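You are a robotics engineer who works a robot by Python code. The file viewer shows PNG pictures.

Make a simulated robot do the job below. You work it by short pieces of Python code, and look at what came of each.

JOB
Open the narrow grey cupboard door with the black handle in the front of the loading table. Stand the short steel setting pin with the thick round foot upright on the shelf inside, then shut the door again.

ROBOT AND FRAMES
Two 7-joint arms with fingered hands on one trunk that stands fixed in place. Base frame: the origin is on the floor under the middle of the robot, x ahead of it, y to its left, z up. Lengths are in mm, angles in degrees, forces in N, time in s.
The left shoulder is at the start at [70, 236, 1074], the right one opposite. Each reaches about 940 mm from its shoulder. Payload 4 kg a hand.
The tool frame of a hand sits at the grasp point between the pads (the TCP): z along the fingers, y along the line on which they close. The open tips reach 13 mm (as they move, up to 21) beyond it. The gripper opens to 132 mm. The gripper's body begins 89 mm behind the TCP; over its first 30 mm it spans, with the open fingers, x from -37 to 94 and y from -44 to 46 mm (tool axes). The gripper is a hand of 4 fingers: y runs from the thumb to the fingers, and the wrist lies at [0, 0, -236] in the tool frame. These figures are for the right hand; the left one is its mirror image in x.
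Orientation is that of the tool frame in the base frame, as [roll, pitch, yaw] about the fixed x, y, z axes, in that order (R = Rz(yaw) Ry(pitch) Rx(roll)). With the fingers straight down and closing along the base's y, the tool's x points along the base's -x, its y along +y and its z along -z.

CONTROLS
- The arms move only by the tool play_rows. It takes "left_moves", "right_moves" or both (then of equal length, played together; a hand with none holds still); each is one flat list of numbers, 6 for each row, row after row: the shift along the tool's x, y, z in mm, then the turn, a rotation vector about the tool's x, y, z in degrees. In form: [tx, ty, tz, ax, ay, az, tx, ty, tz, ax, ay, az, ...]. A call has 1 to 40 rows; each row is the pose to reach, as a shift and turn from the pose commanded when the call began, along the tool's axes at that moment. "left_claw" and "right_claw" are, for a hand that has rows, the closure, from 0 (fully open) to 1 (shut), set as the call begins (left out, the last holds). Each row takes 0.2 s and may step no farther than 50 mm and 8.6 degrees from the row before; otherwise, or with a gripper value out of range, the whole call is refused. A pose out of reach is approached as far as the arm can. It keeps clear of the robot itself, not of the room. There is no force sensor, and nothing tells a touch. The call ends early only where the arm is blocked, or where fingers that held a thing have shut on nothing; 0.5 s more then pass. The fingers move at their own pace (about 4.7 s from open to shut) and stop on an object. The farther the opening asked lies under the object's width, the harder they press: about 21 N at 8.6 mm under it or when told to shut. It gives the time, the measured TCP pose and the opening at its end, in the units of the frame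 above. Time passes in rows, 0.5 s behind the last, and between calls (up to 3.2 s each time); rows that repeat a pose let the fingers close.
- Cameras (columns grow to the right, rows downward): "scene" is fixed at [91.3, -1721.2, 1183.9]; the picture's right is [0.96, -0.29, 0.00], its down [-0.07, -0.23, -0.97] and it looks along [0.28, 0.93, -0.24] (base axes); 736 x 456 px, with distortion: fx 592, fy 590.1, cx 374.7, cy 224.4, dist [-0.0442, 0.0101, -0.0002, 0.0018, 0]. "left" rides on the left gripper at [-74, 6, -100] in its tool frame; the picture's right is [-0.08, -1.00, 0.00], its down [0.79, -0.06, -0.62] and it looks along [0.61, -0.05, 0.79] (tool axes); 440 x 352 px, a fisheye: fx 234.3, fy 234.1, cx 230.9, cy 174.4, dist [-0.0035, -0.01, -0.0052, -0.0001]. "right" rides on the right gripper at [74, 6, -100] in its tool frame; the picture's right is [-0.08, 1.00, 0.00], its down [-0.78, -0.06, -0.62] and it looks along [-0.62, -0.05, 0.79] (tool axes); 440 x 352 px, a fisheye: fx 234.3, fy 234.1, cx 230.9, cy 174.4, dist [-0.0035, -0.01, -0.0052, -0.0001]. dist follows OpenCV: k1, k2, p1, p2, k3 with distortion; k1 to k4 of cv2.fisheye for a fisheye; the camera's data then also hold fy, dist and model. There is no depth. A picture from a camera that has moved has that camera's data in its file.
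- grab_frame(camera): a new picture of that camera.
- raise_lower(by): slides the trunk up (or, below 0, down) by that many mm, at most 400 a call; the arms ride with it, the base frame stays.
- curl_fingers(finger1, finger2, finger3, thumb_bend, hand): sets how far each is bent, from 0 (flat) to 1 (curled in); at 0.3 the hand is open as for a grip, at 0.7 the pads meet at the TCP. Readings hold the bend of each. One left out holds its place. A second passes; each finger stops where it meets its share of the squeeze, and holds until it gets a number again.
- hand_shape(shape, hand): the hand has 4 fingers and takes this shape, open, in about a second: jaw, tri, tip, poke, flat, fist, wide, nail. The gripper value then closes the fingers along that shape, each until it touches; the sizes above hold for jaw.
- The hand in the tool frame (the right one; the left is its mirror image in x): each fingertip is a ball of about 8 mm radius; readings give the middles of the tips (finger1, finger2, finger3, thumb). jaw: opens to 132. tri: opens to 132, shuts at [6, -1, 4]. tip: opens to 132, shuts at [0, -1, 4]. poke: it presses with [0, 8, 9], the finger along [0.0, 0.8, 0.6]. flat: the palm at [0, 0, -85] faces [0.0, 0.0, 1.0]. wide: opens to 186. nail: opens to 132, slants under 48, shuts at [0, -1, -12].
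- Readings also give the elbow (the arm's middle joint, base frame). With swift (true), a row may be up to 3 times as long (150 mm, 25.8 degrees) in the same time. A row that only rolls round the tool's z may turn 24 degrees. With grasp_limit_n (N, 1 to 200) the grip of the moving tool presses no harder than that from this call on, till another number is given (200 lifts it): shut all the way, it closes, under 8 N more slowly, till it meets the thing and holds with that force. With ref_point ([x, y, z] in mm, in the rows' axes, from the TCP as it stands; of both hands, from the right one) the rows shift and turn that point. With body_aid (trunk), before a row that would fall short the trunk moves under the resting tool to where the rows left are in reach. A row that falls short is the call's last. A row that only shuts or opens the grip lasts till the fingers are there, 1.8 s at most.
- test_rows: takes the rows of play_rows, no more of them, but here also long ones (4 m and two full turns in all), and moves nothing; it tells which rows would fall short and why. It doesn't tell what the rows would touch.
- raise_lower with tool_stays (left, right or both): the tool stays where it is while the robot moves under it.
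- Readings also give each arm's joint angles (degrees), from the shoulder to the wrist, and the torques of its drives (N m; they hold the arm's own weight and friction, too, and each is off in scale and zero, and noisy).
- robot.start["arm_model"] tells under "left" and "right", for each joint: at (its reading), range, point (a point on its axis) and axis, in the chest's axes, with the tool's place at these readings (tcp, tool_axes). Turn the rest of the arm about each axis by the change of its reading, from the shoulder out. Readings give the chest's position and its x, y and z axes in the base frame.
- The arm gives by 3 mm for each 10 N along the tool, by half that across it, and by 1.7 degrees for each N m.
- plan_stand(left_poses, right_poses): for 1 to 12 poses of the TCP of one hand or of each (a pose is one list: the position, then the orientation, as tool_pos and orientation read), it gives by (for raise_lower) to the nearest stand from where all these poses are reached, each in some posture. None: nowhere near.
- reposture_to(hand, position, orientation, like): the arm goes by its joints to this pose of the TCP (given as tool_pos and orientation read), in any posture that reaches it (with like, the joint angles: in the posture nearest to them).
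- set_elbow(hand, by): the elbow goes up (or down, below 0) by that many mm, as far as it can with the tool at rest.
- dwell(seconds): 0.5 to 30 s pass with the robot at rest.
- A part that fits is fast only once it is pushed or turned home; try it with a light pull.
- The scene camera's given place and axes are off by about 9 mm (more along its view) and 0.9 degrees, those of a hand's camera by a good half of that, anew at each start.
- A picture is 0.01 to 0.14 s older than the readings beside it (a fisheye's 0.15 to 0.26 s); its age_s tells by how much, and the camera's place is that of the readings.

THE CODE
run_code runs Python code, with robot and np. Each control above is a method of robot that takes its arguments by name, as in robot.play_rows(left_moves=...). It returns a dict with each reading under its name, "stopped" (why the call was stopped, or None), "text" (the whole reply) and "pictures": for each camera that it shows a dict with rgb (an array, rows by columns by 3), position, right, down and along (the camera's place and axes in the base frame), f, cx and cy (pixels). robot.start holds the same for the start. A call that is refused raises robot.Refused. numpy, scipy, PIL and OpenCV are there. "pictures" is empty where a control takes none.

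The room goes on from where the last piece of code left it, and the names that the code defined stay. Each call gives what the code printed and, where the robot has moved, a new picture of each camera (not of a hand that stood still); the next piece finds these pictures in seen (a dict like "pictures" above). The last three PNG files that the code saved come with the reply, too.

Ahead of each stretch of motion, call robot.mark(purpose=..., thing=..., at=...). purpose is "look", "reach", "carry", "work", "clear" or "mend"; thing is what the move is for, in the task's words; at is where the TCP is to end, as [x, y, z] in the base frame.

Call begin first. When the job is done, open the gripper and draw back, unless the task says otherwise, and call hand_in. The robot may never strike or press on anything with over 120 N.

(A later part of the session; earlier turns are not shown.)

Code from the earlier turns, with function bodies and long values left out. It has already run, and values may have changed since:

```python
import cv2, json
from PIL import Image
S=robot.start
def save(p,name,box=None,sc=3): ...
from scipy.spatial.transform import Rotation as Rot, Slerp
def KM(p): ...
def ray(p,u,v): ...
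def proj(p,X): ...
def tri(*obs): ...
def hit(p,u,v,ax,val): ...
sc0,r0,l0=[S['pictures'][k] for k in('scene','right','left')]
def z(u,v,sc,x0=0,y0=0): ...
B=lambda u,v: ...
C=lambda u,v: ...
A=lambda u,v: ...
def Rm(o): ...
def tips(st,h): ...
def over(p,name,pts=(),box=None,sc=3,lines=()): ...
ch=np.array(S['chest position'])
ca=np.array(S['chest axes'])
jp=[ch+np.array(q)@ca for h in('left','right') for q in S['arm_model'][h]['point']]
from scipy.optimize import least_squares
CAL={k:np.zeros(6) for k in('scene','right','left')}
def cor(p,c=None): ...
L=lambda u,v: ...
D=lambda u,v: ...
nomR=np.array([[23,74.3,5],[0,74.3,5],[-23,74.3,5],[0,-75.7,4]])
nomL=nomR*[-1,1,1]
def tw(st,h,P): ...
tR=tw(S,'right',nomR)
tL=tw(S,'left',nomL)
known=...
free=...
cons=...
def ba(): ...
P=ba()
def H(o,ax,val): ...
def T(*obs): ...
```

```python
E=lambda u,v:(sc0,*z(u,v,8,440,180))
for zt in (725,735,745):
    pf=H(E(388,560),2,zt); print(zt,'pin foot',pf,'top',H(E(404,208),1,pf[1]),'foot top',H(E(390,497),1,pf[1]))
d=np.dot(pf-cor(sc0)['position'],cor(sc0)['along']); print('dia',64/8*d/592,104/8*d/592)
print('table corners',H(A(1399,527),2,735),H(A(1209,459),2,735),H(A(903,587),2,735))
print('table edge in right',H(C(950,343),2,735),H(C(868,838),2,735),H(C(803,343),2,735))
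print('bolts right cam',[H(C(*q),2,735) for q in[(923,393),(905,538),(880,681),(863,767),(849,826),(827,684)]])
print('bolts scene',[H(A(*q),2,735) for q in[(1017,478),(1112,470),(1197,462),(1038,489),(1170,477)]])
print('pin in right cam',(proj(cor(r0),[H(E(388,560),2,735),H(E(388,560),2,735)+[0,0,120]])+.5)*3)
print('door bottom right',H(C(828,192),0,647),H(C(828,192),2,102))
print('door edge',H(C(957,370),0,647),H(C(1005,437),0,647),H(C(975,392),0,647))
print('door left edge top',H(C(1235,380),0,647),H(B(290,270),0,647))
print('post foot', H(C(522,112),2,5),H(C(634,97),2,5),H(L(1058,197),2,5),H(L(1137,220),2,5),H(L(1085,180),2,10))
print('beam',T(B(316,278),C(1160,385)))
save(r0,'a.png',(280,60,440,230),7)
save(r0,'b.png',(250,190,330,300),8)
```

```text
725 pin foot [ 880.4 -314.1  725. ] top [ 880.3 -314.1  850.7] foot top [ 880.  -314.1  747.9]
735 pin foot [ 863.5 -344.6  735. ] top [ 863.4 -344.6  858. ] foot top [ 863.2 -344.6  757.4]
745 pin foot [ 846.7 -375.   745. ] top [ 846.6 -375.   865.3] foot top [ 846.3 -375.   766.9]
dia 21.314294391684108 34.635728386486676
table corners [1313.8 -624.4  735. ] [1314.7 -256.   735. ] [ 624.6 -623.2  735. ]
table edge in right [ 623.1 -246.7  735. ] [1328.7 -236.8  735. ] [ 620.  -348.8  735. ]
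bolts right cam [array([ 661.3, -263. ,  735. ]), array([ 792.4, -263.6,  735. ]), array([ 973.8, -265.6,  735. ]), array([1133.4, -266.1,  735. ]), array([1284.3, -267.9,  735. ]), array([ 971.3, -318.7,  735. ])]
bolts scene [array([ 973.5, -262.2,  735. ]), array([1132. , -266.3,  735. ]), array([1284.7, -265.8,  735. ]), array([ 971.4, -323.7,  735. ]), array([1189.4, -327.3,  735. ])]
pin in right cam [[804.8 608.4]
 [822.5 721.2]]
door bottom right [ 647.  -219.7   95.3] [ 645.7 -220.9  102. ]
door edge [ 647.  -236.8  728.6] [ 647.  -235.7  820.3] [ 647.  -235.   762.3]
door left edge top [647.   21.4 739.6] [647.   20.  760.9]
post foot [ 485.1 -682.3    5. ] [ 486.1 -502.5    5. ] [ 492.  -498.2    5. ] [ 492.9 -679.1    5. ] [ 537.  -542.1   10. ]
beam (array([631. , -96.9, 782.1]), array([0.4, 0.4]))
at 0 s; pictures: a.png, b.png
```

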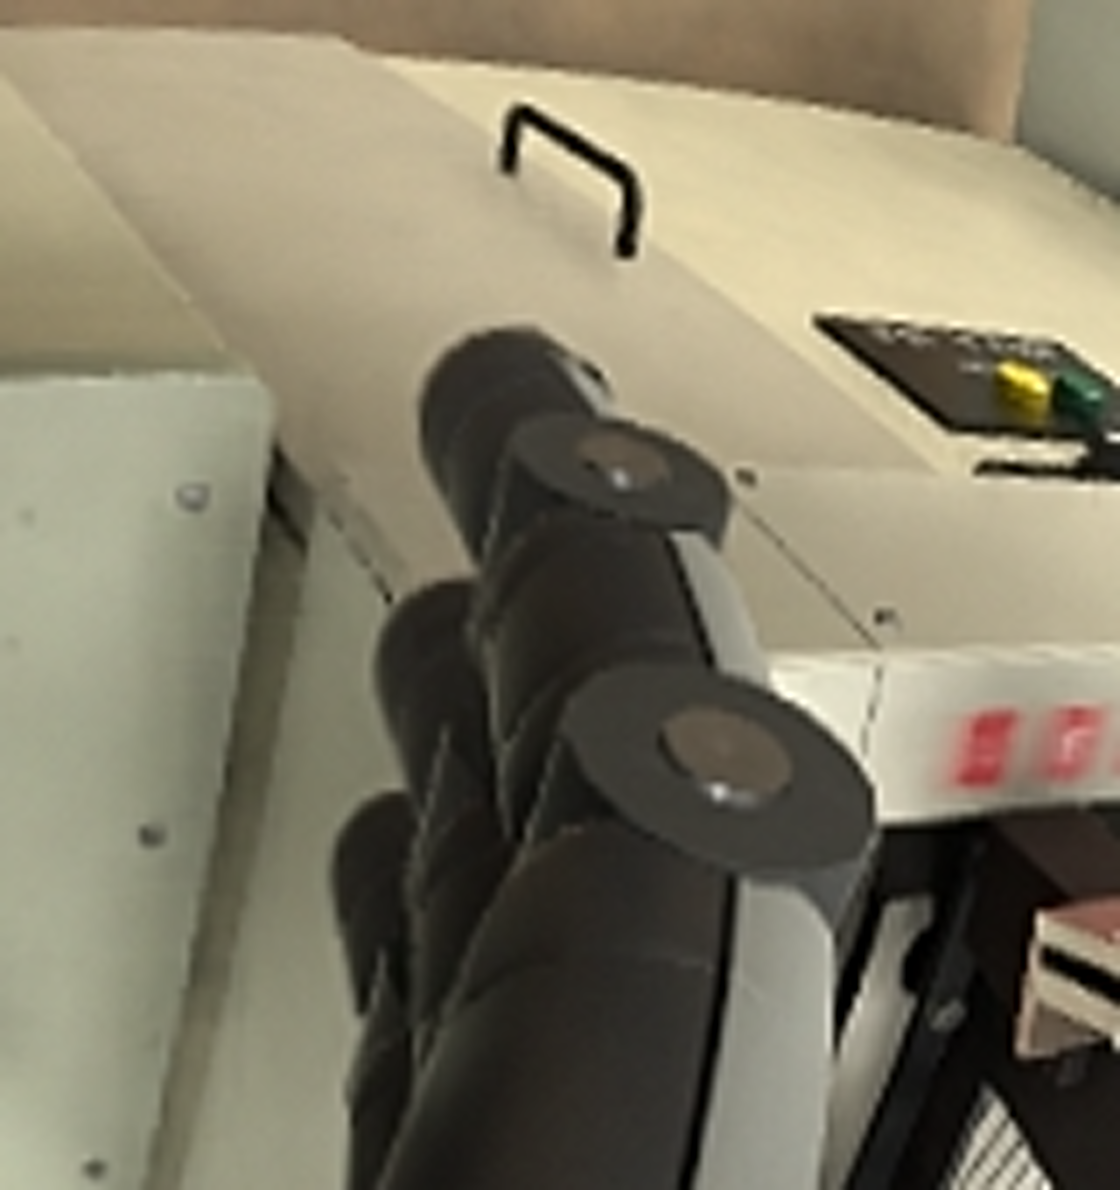

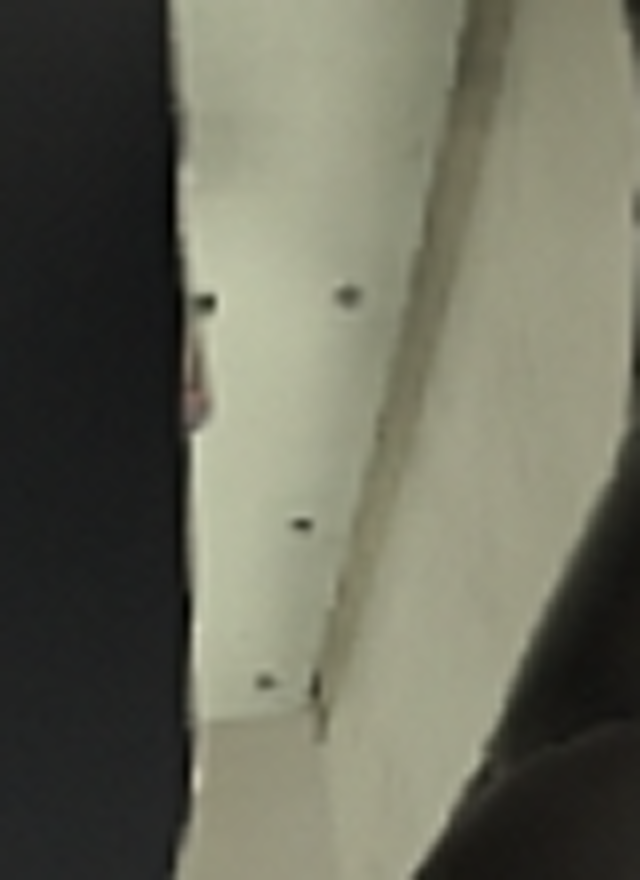

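```python
AM=S['arm_model']
def fk(h,q,chest=None,axes=None):
    m=AM[h]; R=np.eye(3); t=np.zeros(3); pts=[];axs=[]
    for i in range(7):
        p=np.array(m['point'][i]);a=np.array(m['axis'][i]);a=a/np.linalg.norm(a)
        pts.append(R@p+t);axs.append(R@a)
        th=np.radians(q[i]-m['at'][i]);K=np.array([[0,-a[2],a[1]],[a[2],0,-a[0]],[-a[1],a[0],0]])
        Ri=np.eye(3)+np.sin(th)*K+(1-np.cos(th))*K@K
        t=t+R@(p-Ri@p);R=R@Ri
    tcp=R@np.array(m['tcp'])+t; Rt=R@np.array(m['tool_axes']).T
    c=ch if chest is None else np.array(chest); Ax=ca if axes is None else np.array(axes)
    return c+tcp@Ax,Ax.T@Rt,c+np.array(pts)@Ax,np.array(axs)@Ax
print(fk('right',S['right_joint angles']))
for q in ([0,0,0,0,0,0,0],[0,0,0,90,0,0,0],[45,0,0,0,0,0,0],[0,45,0,0,0,0,0]):
    r=fk('right',q);print(q,r[0],r[2][3],r[1].round(1).tolist(),r[3].round(1).tolist())
# console plane
n=np.cross(P['scr_tl']-P['scr_bl'],P['scr_br']-P['scr_bl']);n/=np.linalg.norm(n);print(n)
def HP(o,n,p0):
    a,d=ray(cor(o[0]),o[1],o[2]);return a+d*np.dot(p0-a,n)/np.dot(d,n)
for q in[(700,140),(775,180),(800,350),(820,700),(820,890),(720,965)]: print(q,HP(C(*q),n,P['scr_bl']))
for q in[(703,380),(797,457),(830,231),(965,257)]: print(q,HP(A(*q),n,P['scr_bl']))
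for q in[(845,500),(1013,310)]: print(q,H(A(*q),1,-790))
print('beam top',H(C(1213,460),0,631),H(C(1213,530),2,870), H(A(638,310),0,631))
print('side wall top',H(A(1005,340),1,-235),H(A(1203,293),1,-235))
print('rack corner',ray(cor(r0),*z(1283,572,3)),[H(C(1283,572),0,x) for x in(620,650,680)],[H(A(762,297),0,x) for x in(620,650,680)],[H(A(652,262),0,x) for x in(620,650,680)])
print('rack back',[H(A(1045,160),1,y) for y in(-50,-100,-150)])
r=robot.test_rows(right_moves=[100,100,0,0,0,0]);print(r)
save(sc0,'a.png',(310,50,560,200),5)
```

```text
(array([ 503.7, -416.8, 1059.8]), array([[-1.,  0.,  0.],
       [ 0.,  1., -0.],
       [-0., -0., -1.]]), array([[  69.2, -162.5, 1074.3],
       [  69.2, -235.8, 1074.4],
       [ 101.2, -293.5, 1155. ],
       [ 205.4, -417.7, 1338.9],
       [ 481.1, -359.2, 1344.9],
       [ 503.1, -416.6, 1296.1],
       [ 503.3, -416.6, 1241.1]]), array([[-0. , -1. ,  0. ],
       [-0.9,  0. ,  0.4],
       [ 0.3, -0.6,  0.8],
       [-0.2,  0.8,  0.6],
       [ 0.2, -0.6,  0.8],
       [ 0.9,  0.4,  0. ],
       [ 0. , -0. , -1. ]]))
[0, 0, 0, 0, 0, 0, 0] [  69.1 -235.9  132.1] [ 100.5 -235.9  727. ] [[0.0, 1.0, -0.0], [1.0, -0.0, -0.0], [-0.0, -0.0, -1.0]] [[-0.0, -1.0, 0.0], [-1.0, 0.0, -0.0], [0.0, -0.0, -1.0], [-0.0, -1.0, 0.0], [-1.0, 0.0, 0.0], [-0.0, -1.0, -0.0], [-0.0, -0.0, -1.0]]
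[0, 0, 0, 90, 0, 0, 0] [ 695.4 -236.   695.6] [ 100.5 -235.9  727. ] [[0.0, 0.0, 1.0], [1.0, 0.0, -0.0], [-0.0, 1.0, -0.0]] [[-0.0, -1.0, 0.0], [-1.0, 0.0, -0.0], [0.0, -0.0, -1.0], [-0.0, -1.0, 0.0], [-0.0, -0.0, -1.0], [-0.0, -1.0, 0.0], [1.0, -0.0, -0.0]]
[45, 0, 0, 0, 0, 0, 0] [ 735.4 -236.   408. ] [ 337.  -235.9  850.9] [[0.0, 0.7, 0.7], [1.0, -0.0, -0.0], [-0.0, 0.7, -0.7]] [[-0.0, -1.0, 0.0], [-0.7, 0.0, -0.7], [0.7, -0.0, -0.7], [-0.0, -1.0, 0.0], [-0.7, 0.0, -0.7], [-0.0, -1.0, 0.0], [0.7, -0.0, -0.7]]
[0, 45, 0, 0, 0, 0, 0] [  69.  -902.2  408.1] [ 100.5 -481.5  828.8] [[0.0, 1.0, -0.0], [0.7, -0.0, -0.7], [-0.7, -0.0, -0.7]] [[-0.0, -1.0, 0.0], [-1.0, 0.0, -0.0], [-0.0, -0.7, -0.7], [-0.0, -0.7, 0.7], [-1.0, 0.0, 0.0], [0.0, -0.7, 0.7], [-0.0, -0.7, -0.7]]
[ 0.7 -0.  -0.7]
(700, 140) [ 459.9 -406.4  932.4]
(775, 180) [ 472.2 -384.9  945.7]
(800, 350) [ 510.6 -384.1  989.1]
(820, 700) [ 570.4 -386.5 1056.9]
(820, 890) [ 602.7 -388.4 1093.5]
(720, 965) [ 615.2 -414.1 1108.5]
(703, 380) [ 462.2 -405.2  935. ]
(797, 457) [ 448.  -768.4  930. ]
(830, 231) [ 613.  -421.9 1106.2]
(965, 257) [ 600.9 -778.3 1103.5]
(845, 500) [ 485.8 -790.   892.7]
(1013, 310) [ 644.9 -790.  1056.1]
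beam top [ 631.  -115.4  876.5] [691.6 -83.8 870. ] [631.  718.2 878.1]
side wall top [ 958.1 -235.   934.8] [1292.9 -235.   991.4]
rack corner (array([ 433.5, -406.5, 1160.3]), array([ 0.5,  0.7, -0.5])) [array([ 620. , -147.5,  984.6]), array([ 650. , -105.8,  956.3]), array([680. , -64.1, 928.1])] [array([ 620. , -148.3,  999.3]), array([650. , -57.5, 988.4]), array([680. ,  33.3, 977.5])] [array([620. , 530.8, 994.1]), array([650. , 660.6, 983. ]), array([680. , 790.5, 971.8])]
rack back [array([1120.4,  -50. , 1187. ]), array([1090., -100., 1187.]), array([1059.5, -150. , 1187.1])]
{'stopped': None, 'text': 'every row is in reach\nright fingertips at the last pose, as now bent (base frame): [[384.0, -242.0, 1053.0], [407.0, -242.0, 1053.0], [430.0, -242.0, 1053.0], [407.0, -391.0, 1054.0]]', 'every row is in reach': '', 'right fingertips at the last pose, as now bent (base frame)': [[384.0, -242.0, 1053.0], [407.0, -242.0, 1053.0], [430.0, -242.0, 1053.0], [407.0, -391.0, 1054.0]], 'pictures': {}}
at 0 s; pictures: scene, a.png
```

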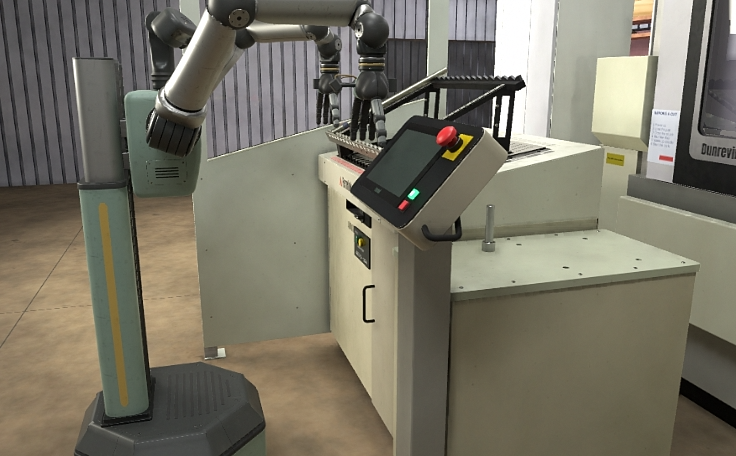

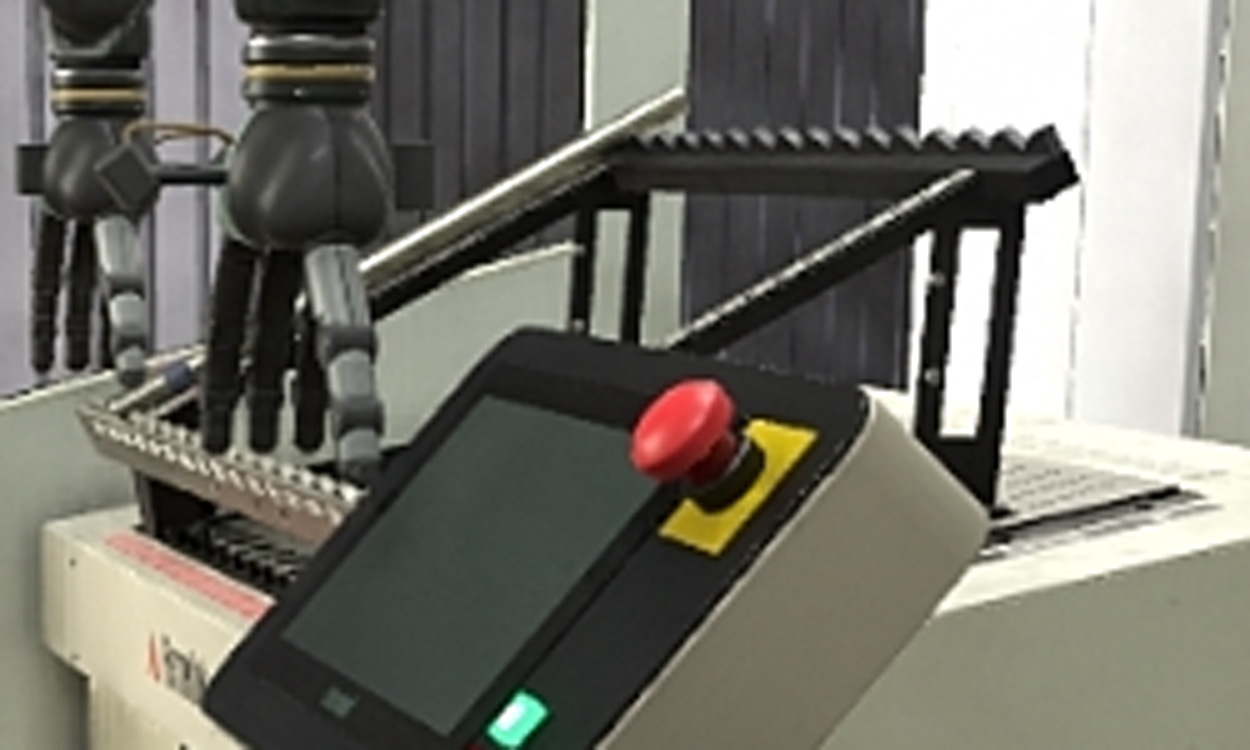

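```python
def RH(yaw,tilt=0,roll=0):
    R0=np.array([[0,0,1],[0,-1,0],[1,0,0.]])
    return Rot.from_euler('ZY',[yaw,tilt],degrees=True).as_matrix()@R0@Rot.from_euler('z',roll,degrees=True).as_matrix()
def eul(R): return Rot.from_matrix(R).as_euler('xyz',degrees=True)
def box(lo,hi,R=np.eye(3),o=np.zeros(3)):
    lo=np.array(lo,float);hi=np.array(hi,float);o=np.array(o,float)
    def f(X):
        Y=(X-o)@R; d=np.maximum(lo-Y,Y-hi); return np.linalg.norm(np.maximum(d,0),axis=1)+np.minimum(d.max(1),0)
    return f
Ry=lambda a:Rot.from_euler('y',a,degrees=True).as_matrix(); Rz=lambda a:Rot.from_euler('z',a,degrees=True).as_matrix()
HG=np.array([647,-228,0.])
def env(door=0):
    e={'console':box([0,-790,-75],[246,-384,0],Ry(-48.3),[455,0,928]),
    'post':box([535,-645,0],[635,-540,960]),'side':box([622,-625,0],[1315,-246,735]),
    'beam':box([631,-236,768],[1300,720,878]),'top':box([0,-236,-100],[680,720,0],Ry(-9.8),[631,0,878]),
    'front':box([647,22,100],[1300,700,780]),'wallR':box([647,-246,100],[1300,-215,780]),'knob':box([610,60,600],[650,260,770]),
    'rack':box([0,-125,-90],[520,680,0],Ry(-24),[635,0,1000]),'fence':box([130,730,0],[1300,760,1100])}
    if door is not None: e['door']=box([0,0,100],[18,260,768],Rz(door),HG)
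    return e
def handpts(p,R,h='right',op=60):
    s=1 if h=='right' else -1; w=op/2+9; k=max(w,40)+2
    Q=[(0,0,-112,46),(0,0,-160,32),(0,0,-195,38),(0,0,-236,40),(s*84,6,-112,22),(s*55,6,-115,15)]
    for x in(-24,0,24): Q+=[(x,w,8,10),(x,k,-22,11),(x,k-5,-55,12)]
    Q+=[(0,-w,8,10),(0,-k,-22,12),(0,-k+5,-55,14)]
    Q=np.array(Q,float); return p+Q[:,:3]@R.T,Q[:,3]
def armpts(h,q,cz,op=60):
    p,R,J,_=fk(h,q,[ch[0]+3,ch[1],cz]); X,r=handpts(p,R,h,op); nm=['hand']*len(r)
    for a,b,r1,r2,n in((J[1],J[3],55,52,'upper'),(J[3],J[4],48,40,'fore'),(J[4],J[5],42,40,'wrist')):
        X=np.vstack([X,np.linspace(a,b,10)]); r=np.concatenate([r,np.linspace(r1,r2,10)]); nm+=[n]*10
    return X,r,nm
def clear(h,q,cz,e,op=60,n=3):
    X,r,nm=armpts(h,q,cz,op); out=[]
    for k,f in e.items():
        d=f(X)-r; out.append((int(d.min()),k,nm[d.argmin()]))
    return sorted(out)[:n]
def ik(h,p,R,cz,q0,w=0.02,qref=None):
    rg=np.array(AM[h]['range']); qref=np.array(q0 if qref is None else qref,float)
    def f(q):
        a,Rq,J,_=fk(h,q,[ch[0]+3,ch[1],cz])
        return np.concatenate([a-p,Rot.from_matrix(Rq@R.T).as_rotvec(degrees=True)*5,w*(q-qref)])
    s=least_squares(f,np.clip(q0,rg[:,0]+.1,rg[:,1]-.1),bounds=(rg[:,0],rg[:,1]))
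    return s.x,np.linalg.norm(s.fun[:6])
qn=np.array([10,20,0,80,0,0,90.])
def show(name,p,R,cz,door,qref=qn):
    q,e=ik('right',np.array(p,float),R,cz,qref); print(name,cz,q,round(e,1),'elb',fk('right',q,[6,-1,cz])[2][3],clear('right',q,cz,env(door))); return q
HB=np.array([612,3.5,475.])
def hpos(a): return HG+Rz(a)@(HB-HG)
for cz in(874,824):
    for a,yw in((0,15),(30,30),(60,48),(90,65)): show('door%d'%a,hpos(a),RH(yw),cz,a)
for cz in(1074,1124,1174,1224):
    for tl in(0,10): show('pin tl%d'%tl,[863,-343,820],RH(-8,tl),cz,90)
for zz in(400,500,600):
    for cz in(874,774): show('shelf%d'%zz,[740,-100,zz],RH(-5),cz,90)
```

```text
door0 874 [ -7.6  -5.1 -23.6  91.6   7.8   4.4  82.9] 0.0 elb [  55.2 -192.3  528.6] [(7, 'door', 'hand'), (27, 'front', 'hand'), (116, 'knob', 'hand')]
door30 874 [-21.4  13.9 -20.3 108.4  -6.    7.   94. ] 0.0 elb [ -24.4 -308.4  547.2] [(16, 'door', 'hand'), (143, 'front', 'hand'), (174, 'wallR', 'hand')]
door60 874 [-28.8  34.5  -7.  110.  -23.1  25.3 107.3] 0.0 elb [ -39.3 -429.3  606.5] [(10, 'door', 'hand'), (169, 'side', 'hand'), (180, 'wallR', 'hand')]
door90 874 [-20.1  53.4  -6.4  91.9 -38.9  53.1 107.4] 0.0 elb [  29.7 -512.5  666.5] [(1, 'door', 'hand'), (157, 'side', 'hand'), (184, 'wallR', 'hand')]
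door0 824 [ -8.   -4.4 -25.3 100.1   9.6  -3.4  81.9] 0.0 elb [  52.4 -195.4  478.4] [(7, 'door', 'hand'), (27, 'front', 'hand'), (116, 'knob', 'hand')]
door30 824 [-22.1  15.4 -20.3 117.2  -5.3  -0.5  95.8] 0.0 elb [ -27.5 -317.1  500.2] [(16, 'door', 'hand'), (143, 'front', 'hand'), (174, 'wallR', 'hand')]
door60 824 [-31.8  36.   -2.5 119.  -23.1  20.3 112.4] 0.0 elb [ -49.4 -438.8  568.3] [(10, 'door', 'hand'), (169, 'side', 'hand'), (180, 'wallR', 'hand')]
door90 824 [-26.3  52.5   5.6 100.5 -42.1  49.3 112.3] 0.0 elb [   7.8 -513.3  623.3] [(1, 'door', 'hand'), (157, 'side', 'hand'), (184, 'wallR', 'hand')]
pin tl0 1074 [30.   7.6  0.4 69.2  3.9 -9.8 95.7] 0.0 elb [ 271.6 -281.8  791.7] [(24, 'door', 'fore'), (33, 'beam', 'wrist'), (35, 'top', 'wrist')]
pin tl10 1074 [ 31.6   8.4   0.2  73.2   2.3 -25.4  96.6] 0.0 elb [ 279.2 -286.6  798.1] [(33, 'beam', 'wrist'), (34, 'door', 'fore'), (34, 'top', 'wrist')]
pin tl0 1124 [29.9  6.8  0.8 61.4  3.9 -1.9 95.4] 0.0 elb [ 271.5 -277.1  840.9] [(33, 'beam', 'wrist'), (35, 'top', 'wrist'), (37, 'wallR', 'wrist')]
pin tl10 1124 [ 30.6   7.7   0.3  66.9   2.7 -18.   96.2] 0.0 elb [ 274.3 -282.4  843.8] [(33, 'beam', 'wrist'), (34, 'top', 'wrist'), (48, 'console', 'fore')]
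pin tl0 1174 [31.5  6.   1.4 51.   3.7  7.  94.8] 0.0 elb [ 279.5 -272.5  896.1] [(33, 'beam', 'wrist'), (35, 'top', 'wrist'), (37, 'wallR', 'wrist')]
pin tl10 1174 [ 30.8   6.9   0.6  58.6   2.9 -10.   95.8] 0.0 elb [ 275.9 -277.8  894.2] [(33, 'beam', 'wrist'), (33, 'top', 'wrist'), (46, 'console', 'fore')]
pin tl0 1224 [36.2  5.2  2.8 35.   2.8 18.5 93.5] 0.0 elb [ 301.8 -268.9  963.7] [(33, 'beam', 'wrist'), (35, 'top', 'wrist'), (37, 'wallR', 'wrist')]
pin tl10 1224 [32.9  6.1  1.1 47.2  2.9 -0.6 95.1] 0.0 elb [ 286.4 -273.3  951.5] [(33, 'beam', 'wrist'), (33, 'top', 'wrist'), (46, 'console', 'fore')]
shelf400 874 [ 15.3 -14.7  -5.2  51.7  15.   23.7  83.1] 0.0 elb [ 191.  -144.6  559.2] [(64, 'wallR', 'hand'), (66, 'front', 'hand'), (73, 'door', 'fore')]
shelf400 774 [  9.6 -12.9 -12.5  75.7  19.5   5.3  80.9] 0.0 elb [ 158.9 -151.4  447.1] [(64, 'wallR', 'hand'), (66, 'front', 'hand'), (73, 'door', 'hand')]
shelf500 874 [  9.6 -12.9 -12.5  75.7  19.5   5.3  80.9] 0.0 elb [ 158.9 -151.4  547.1] [(64, 'wallR', 'hand'), (66, 'front', 'hand'), (73, 'door', 'hand')]
shelf500 774 [ 10.2 -12.4 -16.4  91.1  23.6  -9.8  76.1] 0.0 elb [ 161.6 -152.3  447.5] [(64, 'wallR', 'hand'), (66, 'front', 'hand'), (73, 'door', 'hand')]
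shelf600 874 [ 10.2 -12.4 -16.4  91.1  23.6  -9.8  76.1] 0.0 elb [ 161.6 -152.3  547.5] [(62, 'beam', 'hand'), (64, 'wallR', 'hand'), (66, 'front', 'hand')]
shelf600 774 [ 15.2 -13.5 -18.9 101.2  29.3 -23.4  69.3] 0.0 elb [ 189.2 -145.   458.4] [(62, 'beam', 'hand'), (64, 'wallR', 'hand'), (66, 'front', 'hand')]
at 0 s; pictures: none, as the robot has not moved
```

```python
qs=np.array(S['right_joint angles'])
qg=show('pre',[500,-30,695],RH(15),1074,0,np.array([-10,25,-20,110,0,0,95.]))
for s in np.linspace(0,1,13):
    q=qs+(qg-qs)*s; p,R,J,_=fk('right',q); print(round(s,2),p,R[:,2],J[3],clear('right',q,1074,env(0),132,2))
def mkrows(p0,R0,poses):
    out=[]
    for p,R in poses: out+=list(R0.T@(np.array(p)-p0))+list(Rot.from_matrix(R0.T@R).as_rotvec(degrees=True))
    return [float(round(v,3)) for v in out]
from scipy.interpolate import CubicSpline
def path(way,n=None,step=38,rstep=7,ease=True):
    Pw=np.array([w[0] for w in way],float); Rw=Rot.from_matrix([w[1] for w in way])
    d=np.maximum(np.linalg.norm(np.diff(Pw,axis=0),axis=1)/step,np.degrees((Rw[:-1].inv()*Rw[1:]).magnitude())/rstep)
    t=np.r_[0,np.cumsum(d)]
    if n is None: n=int(np.ceil(t[-1]))+(2 if ease else 0)
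    v=np.ones(n)
    if ease and n>=5: v[[0,-1]]=.35; v[[1,-2]]=.7
    elif ease and n>=3: v[[0,-1]]=.6
    s=np.clip(np.cumsum(v)/v.sum()*t[-1],0,t[-1])
    cs=CubicSpline(t,Pw,bc_type='natural'); sl=Slerp(t,Rw)
    return [(cs(x),sl(x).as_matrix()) for x in s]
CUR={h:(np.array(S[h+'_tool_pos']),Rm(S[h+'_orientation'])) for h in('left','right')}
print(np.degrees(Rot.from_matrix(CUR['right'][1].T@RH(15)).magnitude()))
```

```text
pre 1074 [-23.4   6.3 -30.6 110.6  15.5   4.4  84.3] 0.0 elb [ -40.6 -257.7  745. ] [(113, 'beam', 'hand'), (113, 'knob', 'hand'), (119, 'door', 'hand')]
0.0 [ 503.7 -416.8 1059.8] [ 0. -0. -1.] [ 205.4 -417.7 1338.9] [(33, 'console', 'hand'), (97, 'post', 'hand')]
0.08 [ 503.2 -462.9  995.2] [ 0.   0.1 -1. ] [ 190.3 -475.5 1296.9] [(-16, 'console', 'hand'), (29, 'post', 'hand')]
0.17 [ 497.2 -489.   921.4] [ 0.1  0.3 -1. ] [ 170.7 -522.8 1244.7] [(-47, 'console', 'hand'), (38, 'post', 'hand')]
0.25 [ 487.9 -493.   844.4] [ 0.2  0.4 -0.9] [ 147.3 -557.4 1184.6] [(-47, 'console', 'hand'), (16, 'post', 'hand')]
0.33 [ 477.3 -475.1  770.6] [ 0.2  0.5 -0.8] [ 121.3 -577.7 1119.3] [(-16, 'console', 'hand'), (35, 'post', 'hand')]
0.42 [ 467.6 -437.3  705.8] [ 0.3  0.6 -0.7] [  93.7 -583.  1051.7] [(37, 'console', 'wrist'), (61, 'post', 'hand')]
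0.5 [ 460.7 -383.8  654.8] [ 0.4  0.7 -0.6] [  65.8 -572.9  984.8] [(87, 'side', 'hand'), (98, 'post', 'hand')]
0.58 [ 457.6 -319.7  620.9] [ 0.5  0.7 -0.5] [  38.9 -547.9  921.5] [(89, 'side', 'hand'), (136, 'wallR', 'hand')]
0.67 [ 459.  -251.   605.6] [ 0.6  0.7 -0.3] [  14.1 -509.   864.7] [(89, 'side', 'hand'), (117, 'wallR', 'hand')]
0.75 [ 464.7 -183.7  608.1] [ 0.8  0.6 -0.2] [  -7.4 -458.2  816.8] [(89, 'side', 'hand'), (112, 'door', 'hand')]
0.83 [ 473.9 -122.4  626.3] [ 0.8  0.5 -0.1] [ -24.7 -397.5  779.9] [(105, 'side', 'hand'), (111, 'door', 'hand')]
0.92 [485.1 -70.7 656.6] [ 0.9  0.4 -0. ] [ -37.  -329.7  755.7] [(109, 'door', 'hand'), (117, 'beam', 'hand')]
1.0 [497.  -30.  695.1] [1.  0.3 0. ] [ -43.8 -257.9  745.1] [(104, 'beam', 'hand'), (109, 'door', 'hand')]
169.39932371619892
at 0 s; pictures: none, as the robot has not moved
```

```python
Rs=lambda s:Rot.from_matrix(fk('right',qs+(qg-qs)*s)[1]).as_matrix()
way=[CUR['right'],([445,-350,1010],Rs(.12)),([420,-265,870],Rs(.38)),([440,-150,740],Rs(.7)),([495,-28,700],RH(15))]
pr=path(way); print(len(pr))
pl=path([CUR['left'],([430,200,1058],CUR['left'][1])],n=10); pl+= [pl[-1]]*(len(pr)-10)
def sim(poses,q,cz,e,op=60,h='right',every=2):
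    q=np.array(q,float)
    for i,(p,R) in enumerate(poses):
        q,er=ik(h,p,R,cz,q,w=.05)
        if i%every==0 or i==len(poses)-1: print(i,p,q,round(er,1),fk(h,q,[6,-1,cz])[2][3],clear(h,q,cz,e(i) if callable(e) else e,op,2))
    return q
sim(pr,qs,1074,env(0),120)
print(robot.test_rows(right_moves=mkrows(*CUR['right'],pr),left_moves=mkrows(*CUR['left'],pl))['text'])
```

```text
28
0 [ 499.3 -408.7 1051.9] [-20.7 143.8  24.7  88.1 -83.1  50.4  24.8] 0.0 [ 200.7 -430.1 1333.8] [(33, 'console', 'hand'), (99, 'post', 'hand')]
2 [ 459.2 -367.  1024.8] [-14.7 131.2  30.6 104.6 -80.   46.   43.8] 0.0 [ 159.6 -486.4 1300.4] [(44, 'console', 'hand'), (132, 'post', 'hand')]
4 [ 429.4 -326.   981.3] [-11.4 116.   33.2 119.2 -74.7  40.   63.3] 0.0 [ 131.2 -540.4 1233.3] [(36, 'console', 'hand'), (177, 'post', 'hand')]
6 [ 419.4 -294.   927. ] [-11.1 100.   31.4 128.7 -70.1  30.2  75.7] 0.0 [ 113.3 -574.9 1143.9] [(56, 'console', 'hand'), (171, 'beam', 'hand')]
8 [ 419.9 -266.4  872.6] [-14.4  83.1  29.3 133.9 -67.8  18.2  79.9] 0.0 [  92.2 -582.3 1041.8] [(46, 'console', 'hand'), (151, 'beam', 'hand')]
10 [ 422.8 -239.1  827.2] [-20.   70.   26.2 135.4 -62.5   8.9  80.7] 0.0 [  62.7 -566.8  965.2] [(60, 'console', 'hand'), (141, 'beam', 'hand')]
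12 [ 426.5 -211.4  791.6] [-24.6  58.1  21.3 135.3 -55.2   1.9  78.7] 0.0 [  26.5 -536.5  903.9] [(89, 'console', 'hand'), (135, 'beam', 'hand')]
14 [ 431.5 -183.7  764.4] [-27.9  46.2  15.4 134.  -47.3  -2.8  74.6] 0.0 [ -10.5 -492.2  853. ] [(130, 'beam', 'hand'), (130, 'console', 'hand')]
16 [ 438.1 -156.5  744. ] [-30.3  34.3   9.3 131.6 -39.4  -4.9  69.5] 0.0 [ -44.1 -435.7  813.4] [(126, 'beam', 'hand'), (139, 'side', 'hand')]
18 [ 446.7 -129.9  729. ] [-31.1  24.    3.9 128.3 -33.2  -4.7  67.7] 0.0 [ -64.2 -378.9  787.1] [(120, 'beam', 'hand'), (134, 'side', 'hand')]
20 [ 457.1 -103.9  718.1] [-31.5  14.3  -0.7 124.7 -27.8  -3.5  67.4] 0.0 [ -76.7 -321.   770.7] [(118, 'beam', 'hand'), (130, 'door', 'hand')]
22 [468.9 -78.6 710.4] [-31.8   4.7  -4.7 120.9 -22.6  -1.6  67.8] 0.0 [ -83.5 -261.4  763.3] [(116, 'beam', 'hand'), (125, 'door', 'hand')]
24 [481.6 -53.5 704.7] [-32.   -4.9  -8.1 116.7 -17.6   0.9  68.8] 0.0 [ -84.7 -201.6  764.7] [(110, 'beam', 'hand'), (120, 'door', 'hand')]
26 [492.7 -32.3 700.8] [-32.2 -13.  -10.5 112.8 -13.5   3.6  70.1] 0.0 [ -81.  -151.9  772.4] [(108, 'beam', 'hand'), (117, 'door', 'hand')]
27 [495. -28. 700.] [-32.2 -14.7 -11.  111.9 -12.7   4.3  70.4] 0.0 [ -79.7 -141.9  774.7] [(108, 'beam', 'hand'), (116, 'door', 'hand')]
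right hand would fall short: row 27 (row 27: the arm would meet the robot's body; short by 10.0 mm and 5.0 degrees; another posture of the arm reaches the last pose; with body_aid the robot looks for a place from which the rows are in reach)
left fingertips at the last pose, as now bent (base frame): [[451.0, 275.0, 1053.0], [428.0, 275.0, 1053.0], [405.0, 275.0, 1053.0], [428.0, 125.0, 1054.0]]
right fingertips at the last pose, as now bent (base frame): [[518.0, -97.0, 724.0], [518.0, -97.0, 701.0], [518.0, -97.0, 678.0], [479.0, 47.0, 701.0]]
at 0 s; pictures: scene
```

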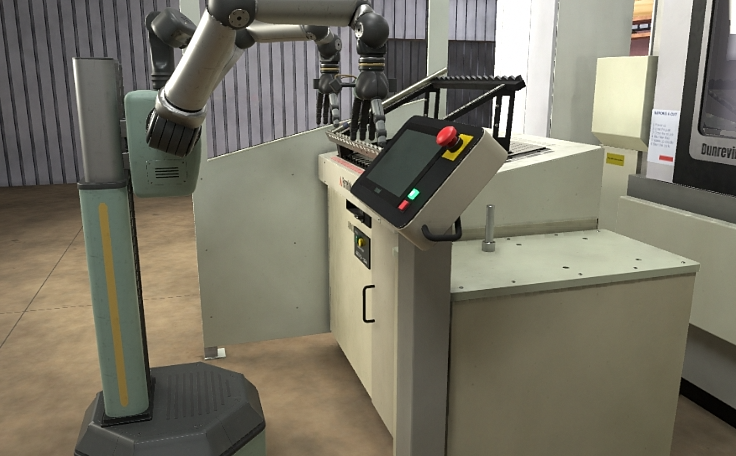

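```python
def jac(h,q,cz):
    p,R,J,Ax=fk(h,q,[6,-1,cz]); return p,R,np.vstack([np.cross(Ax,p-J).T,Ax.T*300])
def dik(h,p,R,cz,q):
    rg=np.array(AM[h]['range']); q=np.array(q,float)
    for it in range(25):
        a,Rq,Jm=jac(h,q,cz); e=np.r_[p-a,Rot.from_matrix(R@Rq.T).as_rotvec()*300]; ne=np.linalg.norm(e)
        if ne<.2: break
        e*=min(1,12/ne)
        q=np.clip(q+np.degrees(Jm.T@np.linalg.solve(Jm@Jm.T+25*np.eye(6),e)),rg[:,0],rg[:,1])
    return q,ne
def sim(poses,q,cz,e=None,op=60,h='right',every=2):
    for i,(p,R) in enumerate(poses):
        q,er=dik(h,np.array(p,float),R,cz,q)
        if e is not None and(i%every==0 or i==len(poses)-1): print(i,np.array(p),q,round(er,1),fk(h,q,[6,-1,cz])[2][3],clear(h,q,cz,e(i) if callable(e) else e,op,2))
    return q
for qr in([-10,40,-45,110,20,0,95.],[0,50,-60,110,30,0,95.]):
    qg=show('pre',[497,-42,690],RH(22),1074,0,np.array(qr))
    for ss in((.12,.38,.7),(.2,.55,.85),(.08,.25,.55)):
      for mid in (([420,-265,870],[440,-150,740]),([420,-230,920],[450,-110,800]),([400,-310,850],[430,-210,710])):
        way=[CUR['right'],([445,-350,1010],Rs(ss[0])),(mid[0],Rs(ss[1])),(mid[1],Rs(ss[2])),([497,-42,690],RH(22))]
        pr=path(way); q=sim(pr,qs,1074); print(ss,mid,len(pr),q,fk('right',q)[2][3])
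```

```text
pre 1074 [-12.8  25.5 -45.3 110.9  27.8   1.9 100. ] 0.0 elb [  22.4 -364.8  754.1] [(114, 'beam', 'hand'), (117, 'door', 'hand'), (125, 'knob', 'hand')]
(0.12, 0.38, 0.7) ([420, -265, 870], [440, -150, 740]) 27 [-28.5  -3.5 -11.1 111.5 -13.7   3.9  80.5] [ -68.8 -208.6  755.2]
(0.12, 0.38, 0.7) ([420, -230, 920], [450, -110, 800]) 27 [-66.  147.   35.2 136.2  84.   19.5  18.8] [ 354.8 -409.8 1173.5]
(0.12, 0.38, 0.7) ([400, -310, 850], [430, -210, 710]) 27 [-29.1 -22.9   6.8 110.3 -37.8  -0.3  69.4] [ -59.8 -103.9  778.3]
(0.2, 0.55, 0.85) ([420, -265, 870], [440, -150, 740]) 27 [-29.1 -23.    6.9 110.3 -37.9  -0.3  69.4] [ -59.6 -103.6  778.4]
(0.2, 0.55, 0.85) ([420, -230, 920], [450, -110, 800]) 27 [-29.4 -20.    3.9 110.5 -34.2   0.6  71. ] [ -64.2 -119.2  773.9]
(0.2, 0.55, 0.85) ([400, -310, 850], [430, -210, 710]) 27 [-29.1 -23.    6.9 110.3 -37.9  -0.3  69.4] [ -59.6 -103.6  778.4]
(0.08, 0.25, 0.55) ([420, -265, 870], [440, -150, 740]) 29 [-66.  147.   36.6 138.7  84.   12.2  19.3] [ 354.9 -409.3 1174. ]
(0.08, 0.25, 0.55) ([420, -230, 920], [450, -110, 800]) 29 [-66.  147.   37.4 139.9  84.   14.7  13.1] [ 354.9 -409.  1174.3]
(0.08, 0.25, 0.55) ([400, -310, 850], [430, -210, 710]) 30 [-29.   -6.8  -8.1 111.4 -17.9   3.4  78.5] [ -70.7 -190.2  758.1]
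pre 1074 [ -4.3  31.3 -58.  110.1  39.3  -0.7 105.2] 0.0 elb [  65.6 -393.2  763.2] [(114, 'beam', 'hand'), (117, 'door', 'hand'), (125, 'knob', 'hand')]
(0.12, 0.38, 0.7) ([420, -265, 870], [440, -150, 740]) 28 [-28.9  -5.8  -9.  111.4 -16.6   3.6  79.2] [ -70.2 -196.1  757.1]
(0.12, 0.38, 0.7) ([420, -230, 920], [450, -110, 800]) 28 [-66.  147.   36.9 133.1  84.   25.4  13.1] [ 354.9 -409.2 1174.2]
(0.12, 0.38, 0.7) ([400, -310, 850], [430, -210, 710]) 28 [-29.1 -23.    6.9 110.3 -37.9  -0.3  69.4] [ -59.6 -103.6  778.4]
(0.2, 0.55, 0.85) ([420, -265, 870], [440, -150, 740]) 27 [-29.1 -23.    6.9 110.3 -37.9  -0.3  69.4] [ -59.6 -103.6  778.4]
(0.2, 0.55, 0.85) ([420, -230, 920], [450, -110, 800]) 27 [-29.1 -22.4   6.3 110.3 -37.2  -0.1  69.7] [ -60.6 -106.5  777.5]
(0.2, 0.55, 0.85) ([400, -310, 850], [430, -210, 710]) 27 [-29.1 -23.    6.9 110.3 -37.9  -0.3  69.4] [ -59.6 -103.6  778.4]
(0.08, 0.25, 0.55) ([420, -265, 870], [440, -150, 740]) 30 [-66.  147.   36.6 136.6  84.   18.2  15.4] [ 354.9 -409.3 1174. ]
(0.08, 0.25, 0.55) ([420, -230, 920], [450, -110, 800]) 29 [-66.  147.   37.4 138.1  84.   20.5   8.9] [ 354.9 -409.  1174.4]
(0.08, 0.25, 0.55) ([400, -310, 850], [430, -210, 710]) 30 [-29.3  -9.3  -5.8 111.3 -21.    3.   77.1] [ -71.1 -176.6  760.6]
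at 0 s; pictures: none, as the robot has not moved
```

```python
qg=show('pre',[497,-42,690],RH(22),1074,0,np.array([-10,40,-45,110,20,0,95.]))
way=[CUR['right'],([440,-350,1010],Rs(.14)),([415,-265,850],Rs(.45))]
pr=path(way); pl=path([CUR['left'],([430,200,1058],CUR['left'][1])],n=len(pr))
q1=sim(pr,qs,1074,env(0),120)
for s in np.linspace(0,1,6):
    q=q1+(qg-q1)*s; print(fk('right',q)[0],clear('right',q,1074,env(0),70,2))
t=robot.test_rows(right_moves=mkrows(*CUR['right'],pr),left_moves=mkrows(*CUR['left'],pl))['text'];print(t)
def rep(r,h='right'):
    global ST; ST=r
    print('stopped',r['stopped'],'t',r['time_s'],'pos',r[h+'_tool_pos'],'z',Rm(r[h+'_orientation'])[:,2].round(3).tolist(),'x',Rm(r[h+'_orientation'])[:,0].round(3).tolist(),'w',r[h+'_gripper_width'])
    print(' q',r[h+'_joint angles'],'tq',r[h+'_joint torques'],'elb',r[h+'_elbow'],'chest',r['chest position'],'left',r['left_tool_pos'])
    print(' tips',r[h+'_fingertips'],r[h+'_bend'])
def play(pr=None,pl=None,**kw):
    if pr: kw['right_moves']=mkrows(*CUR['right'],pr)
    if pl: kw['left_moves']=mkrows(*CUR['left'],pl)
    r=robot.play_rows(**kw)
    if pr: CUR['right']=(np.array(pr[-1][0],float),pr[-1][1])
    if pl: CUR['left']=(np.array(pl[-1][0],float),pl[-1][1])
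    rep(r)
    if r['stopped']: print(r['text'])
    return r
if 'every row' in t:
    robot.mark(purpose='reach',thing='black handle of the cupboard door',at=[612,4,475])
    r=play(pr,pl,right_claw=.52); print(r['text'])
```

```text
pre 1074 [-12.8  25.5 -45.3 110.9  27.8   1.9 100. ] 0.0 elb [  22.4 -364.8  754.1] [(114, 'beam', 'hand'), (117, 'door', 'hand'), (125, 'knob', 'hand')]
0 [ 499.6 -409.6 1052.2] [-20.6 143.7  24.7  88.2 -83.1  50.1  25. ] 0.0 [ 200.2 -430.4 1333.8] [(34, 'console', 'hand'), (99, 'post', 'hand')]
2 [ 460.5 -371.9 1027.9] [-14.2 131.3  30.8 104.7 -80.7  44.7  44.5] 0.1 [ 157.7 -485.9 1301.7] [(47, 'console', 'hand'), (130, 'post', 'hand')]
4 [ 427.7 -334.3  993.4] [ -9.6 117.5  33.7 119.5 -77.2  39.3  64. ] 0.1 [ 127.4 -535.7 1243.3] [(48, 'console', 'hand'), (176, 'post', 'hand')]
6 [ 413.  -306.   950.7] [ -7.2 103.   32.6 129.4 -74.5  31.6  77.9] 0.1 [ 110.3 -570.3 1164.9] [(60, 'console', 'hand'), (185, 'beam', 'hand')]
8 [ 410.7 -284.1  902.4] [ -6.9  86.2  30.6 135.7 -75.4  20.5  84.8] 0.1 [  98.2 -583.3 1063.9] [(67, 'console', 'hand'), (166, 'beam', 'hand')]
10 [ 414.1 -268.2  859. ] [-11.6  70.8  31.5 138.4 -76.6  10.   85.3] 0.1 [  78.7 -569.2  972.5] [(55, 'console', 'hand'), (151, 'beam', 'hand')]
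11 [ 415. -265.  850.] [-13.1  67.9  31.6 138.6 -76.2   8.   84.8] 0.0 [  72.2 -563.7  955.9] [(56, 'console', 'hand'), (149, 'beam', 'hand')]
[ 411.8 -265.2  850.1] [(56, 'console', 'hand'), (162, 'beam', 'hand')]
[ 451.6 -194.3  839. ] [(60, 'console', 'hand'), (120, 'beam', 'hand')]
[ 489.9 -148.2  824.5] [(81, 'console', 'hand'), (83, 'beam', 'hand')]
[ 516.4 -116.3  792. ] [(60, 'beam', 'hand'), (73, 'top', 'hand')]
[519.9 -83.7 742.7] [(69, 'beam', 'hand'), (80, 'door', 'hand')]
[494.  -42.  690.1] [(112, 'beam', 'hand'), (116, 'door', 'hand')]
every row is in reach
left fingertips at the last pose, as now bent (base frame): [[451.0, 275.0, 1053.0], [428.0, 275.0, 1053.0], [405.0, 275.0, 1053.0], [428.0, 125.0, 1054.0]]
right fingertips at the last pose, as now bent (base frame): [[437.0, -206.0, 899.0], [454.0, -221.0, 897.0], [472.0, -236.0, 895.0], [377.0, -301.0, 798.0]]
stopped None t 3.6 pos [415.1, -263.6, 848.9] z [0.395, 0.546, -0.739] x [-0.757, 0.649, 0.075] w 62.5
 q [-13.9, 68.9, 31.7, 139.0, -74.8, 7.8, 85.5] tq [6.87, 13.55, 6.31, 0.21, 1.37, 0.2, 0.02] elb [70.7, -565.7, 957.4] chest [3.4, -0.2, 1072.4] left [428.4, 201.2, 1059.5]
 tips [[22.7, 38.9, 5.0], [0.4, 39.4, 4.4], [-23.2, 39.3, 4.2], [-0.3, -40.9, 2.9]] [0.51, 0.51, 0.51, 0.51]
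time_s: 3.6
left_tool_pos: [428.4, 201.2, 1059.5]
left_orientation: [179.9, -0.2, -180.0]
left_gripper_width: 131.8
left_shape: jaw
left_bend: [0.3, 0.3, 0.3, 0.3]
left_fingertips: [[-22.8, 74.9, 5.0], [0.6, 74.0, 4.9], [23.0, 74.4, 4.8], [0.1, -76.3, 4.2]]
left_joint angles: [160.0, 31.7, -128.4, 112.1, -76.4, 53.7, -113.6]
left_joint torques: [13.47, -2.74, 5.42, -5.39, -0.18, 0.1, 0.08]
left_elbow: [196.5, 398.8, 1359.4]
right_tool_pos: [415.1, -263.6, 848.9]
right_orientation: [137.8, -4.3, 139.4]
right_gripper_width: 62.5
right_shape: jaw
right_bend: [0.51, 0.51, 0.51, 0.51]
right_fingertips: [[22.7, 38.9, 5.0], [0.4, 39.4, 4.4], [-23.2, 39.3, 4.2], [-0.3, -40.9, 2.9]]
right_joint angles: [-13.9, 68.9, 31.7, 139.0, -74.8, 7.8, 85.5]
right_joint torques: [6.87, 13.55, 6.31, 0.21, 1.37, 0.2, 0.02]
right_elbow: [70.7, -565.7, 957.4]
left joints allow a turn about the tool's z of: [60.0, -280.0]
right joints allow a turn about the tool's z of: [80.0, -250.0]
trunk travel left (down, up): [-553.0, 387.0]
chest position: [3.4, -0.2, 1072.4]
chest axes: [[1.0, 0.0, -0.002], [0.0, 1.0, 0.0007], [0.002, -0.0007, 1.0]]
at 4 s; pictures: scene, right, left
```

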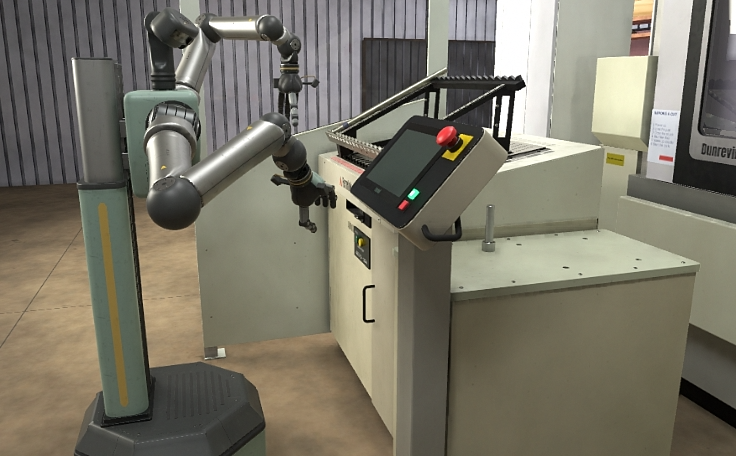

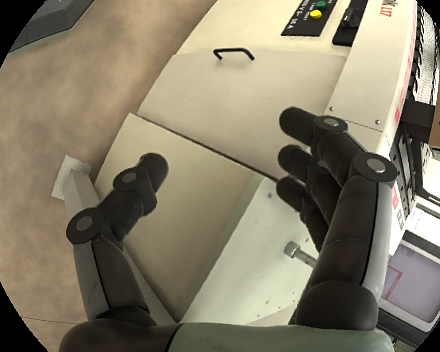

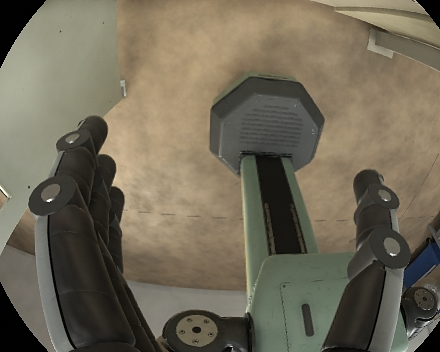

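```python
def keep(k):
    p=dict(seen[k]); p['name']=k; return p
r1=keep('right'); sc1=keep('scene'); S1=ST
PIN=np.array([863.5,-344,735.])
over(cor(r1),'a.png',np.vstack([P['h_top_root'],P['h_bot_root'],P['h_top_out'],P['h_bot_out'],P['door_bl'],PIN,[622.8,-246.5,734.6],[631,-96.9,782.1],tips(S1,'right')]),(100,0,440,300),4,lines=[([647,-228,100],[647,-228,768])])
```

```text
at 4 s; pictures: a.png
```

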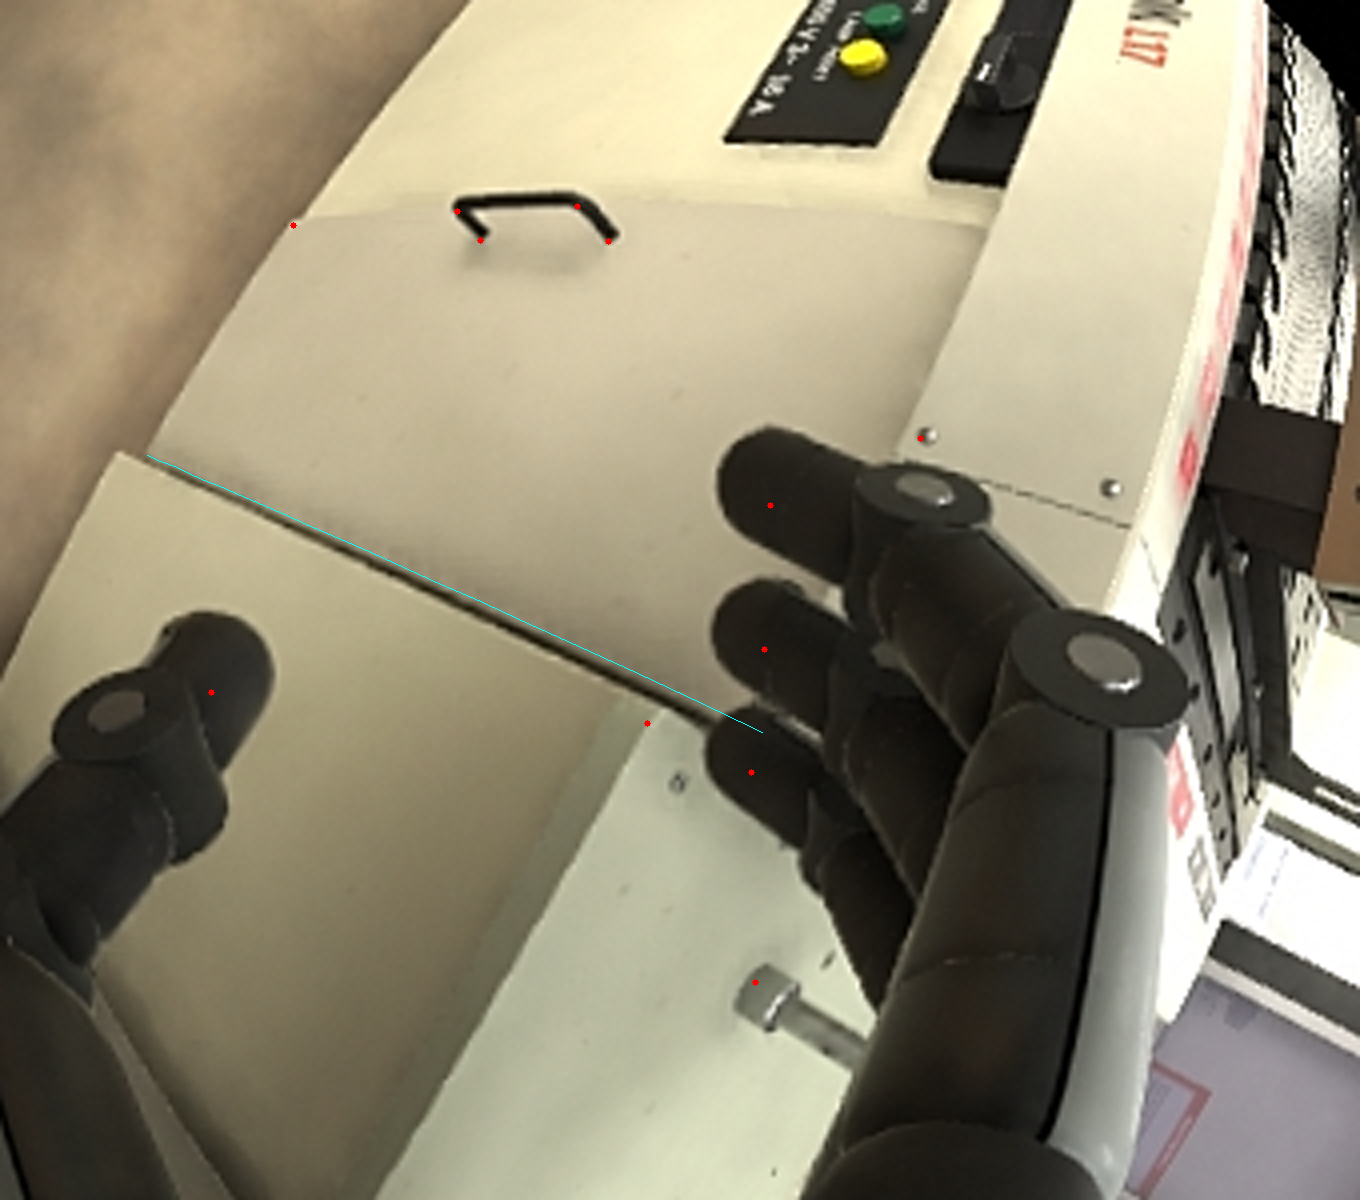

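```python
def repost(p,R,like):
    r=robot.reposture_to(hand='right',position=[float(v) for v in p],orientation=[float(v) for v in eul(R)],like=[float(v) for v in like])
    CUR['right']=(np.array(p,float),R); rep(r)
    if r['stopped']: print(r['text'])
    return r
def trunk(by):
    c0=ST['chest position'][2]
    r=robot.raise_lower(by=by)
    for h in CUR: CUR[h]=(CUR[h][0]+[0,0,by],CUR[h][1])
    rep(r)
    if r['stopped']: print(r['text'])
    return r
import warnings; warnings.filterwarnings('ignore')
print(eul(RH(22)),np.abs(Rm(eul(RH(22)))-RH(22)).max())
r=repost([497,-42,690],RH(22),qg)
```

```text
[-158.  -90.    0.] 2.7755575615628914e-16
stopped None t 7.3 pos [496.9, -41.9, 690.2] z [0.927, 0.376, 0.003] x [-0.004, 0.003, 1.0] w 62.5
 q [-12.5, 25.7, -45.4, 110.8, 27.9, 2.0, 100.1] tq [4.26, 0.55, 1.44, 8.93, 0.21, 1.17, 0.03] elb [21.6, -366.7, 754.4] chest [2.7, -0.5, 1075.2] left [428.5, 201.5, 1059.0]
 tips [[22.7, 38.9, 5.0], [0.4, 39.4, 4.4], [-23.2, 39.3, 4.2], [-0.3, -40.9, 2.9]] [0.51, 0.51, 0.51, 0.51]
at 7 s; pictures: scene, right
```

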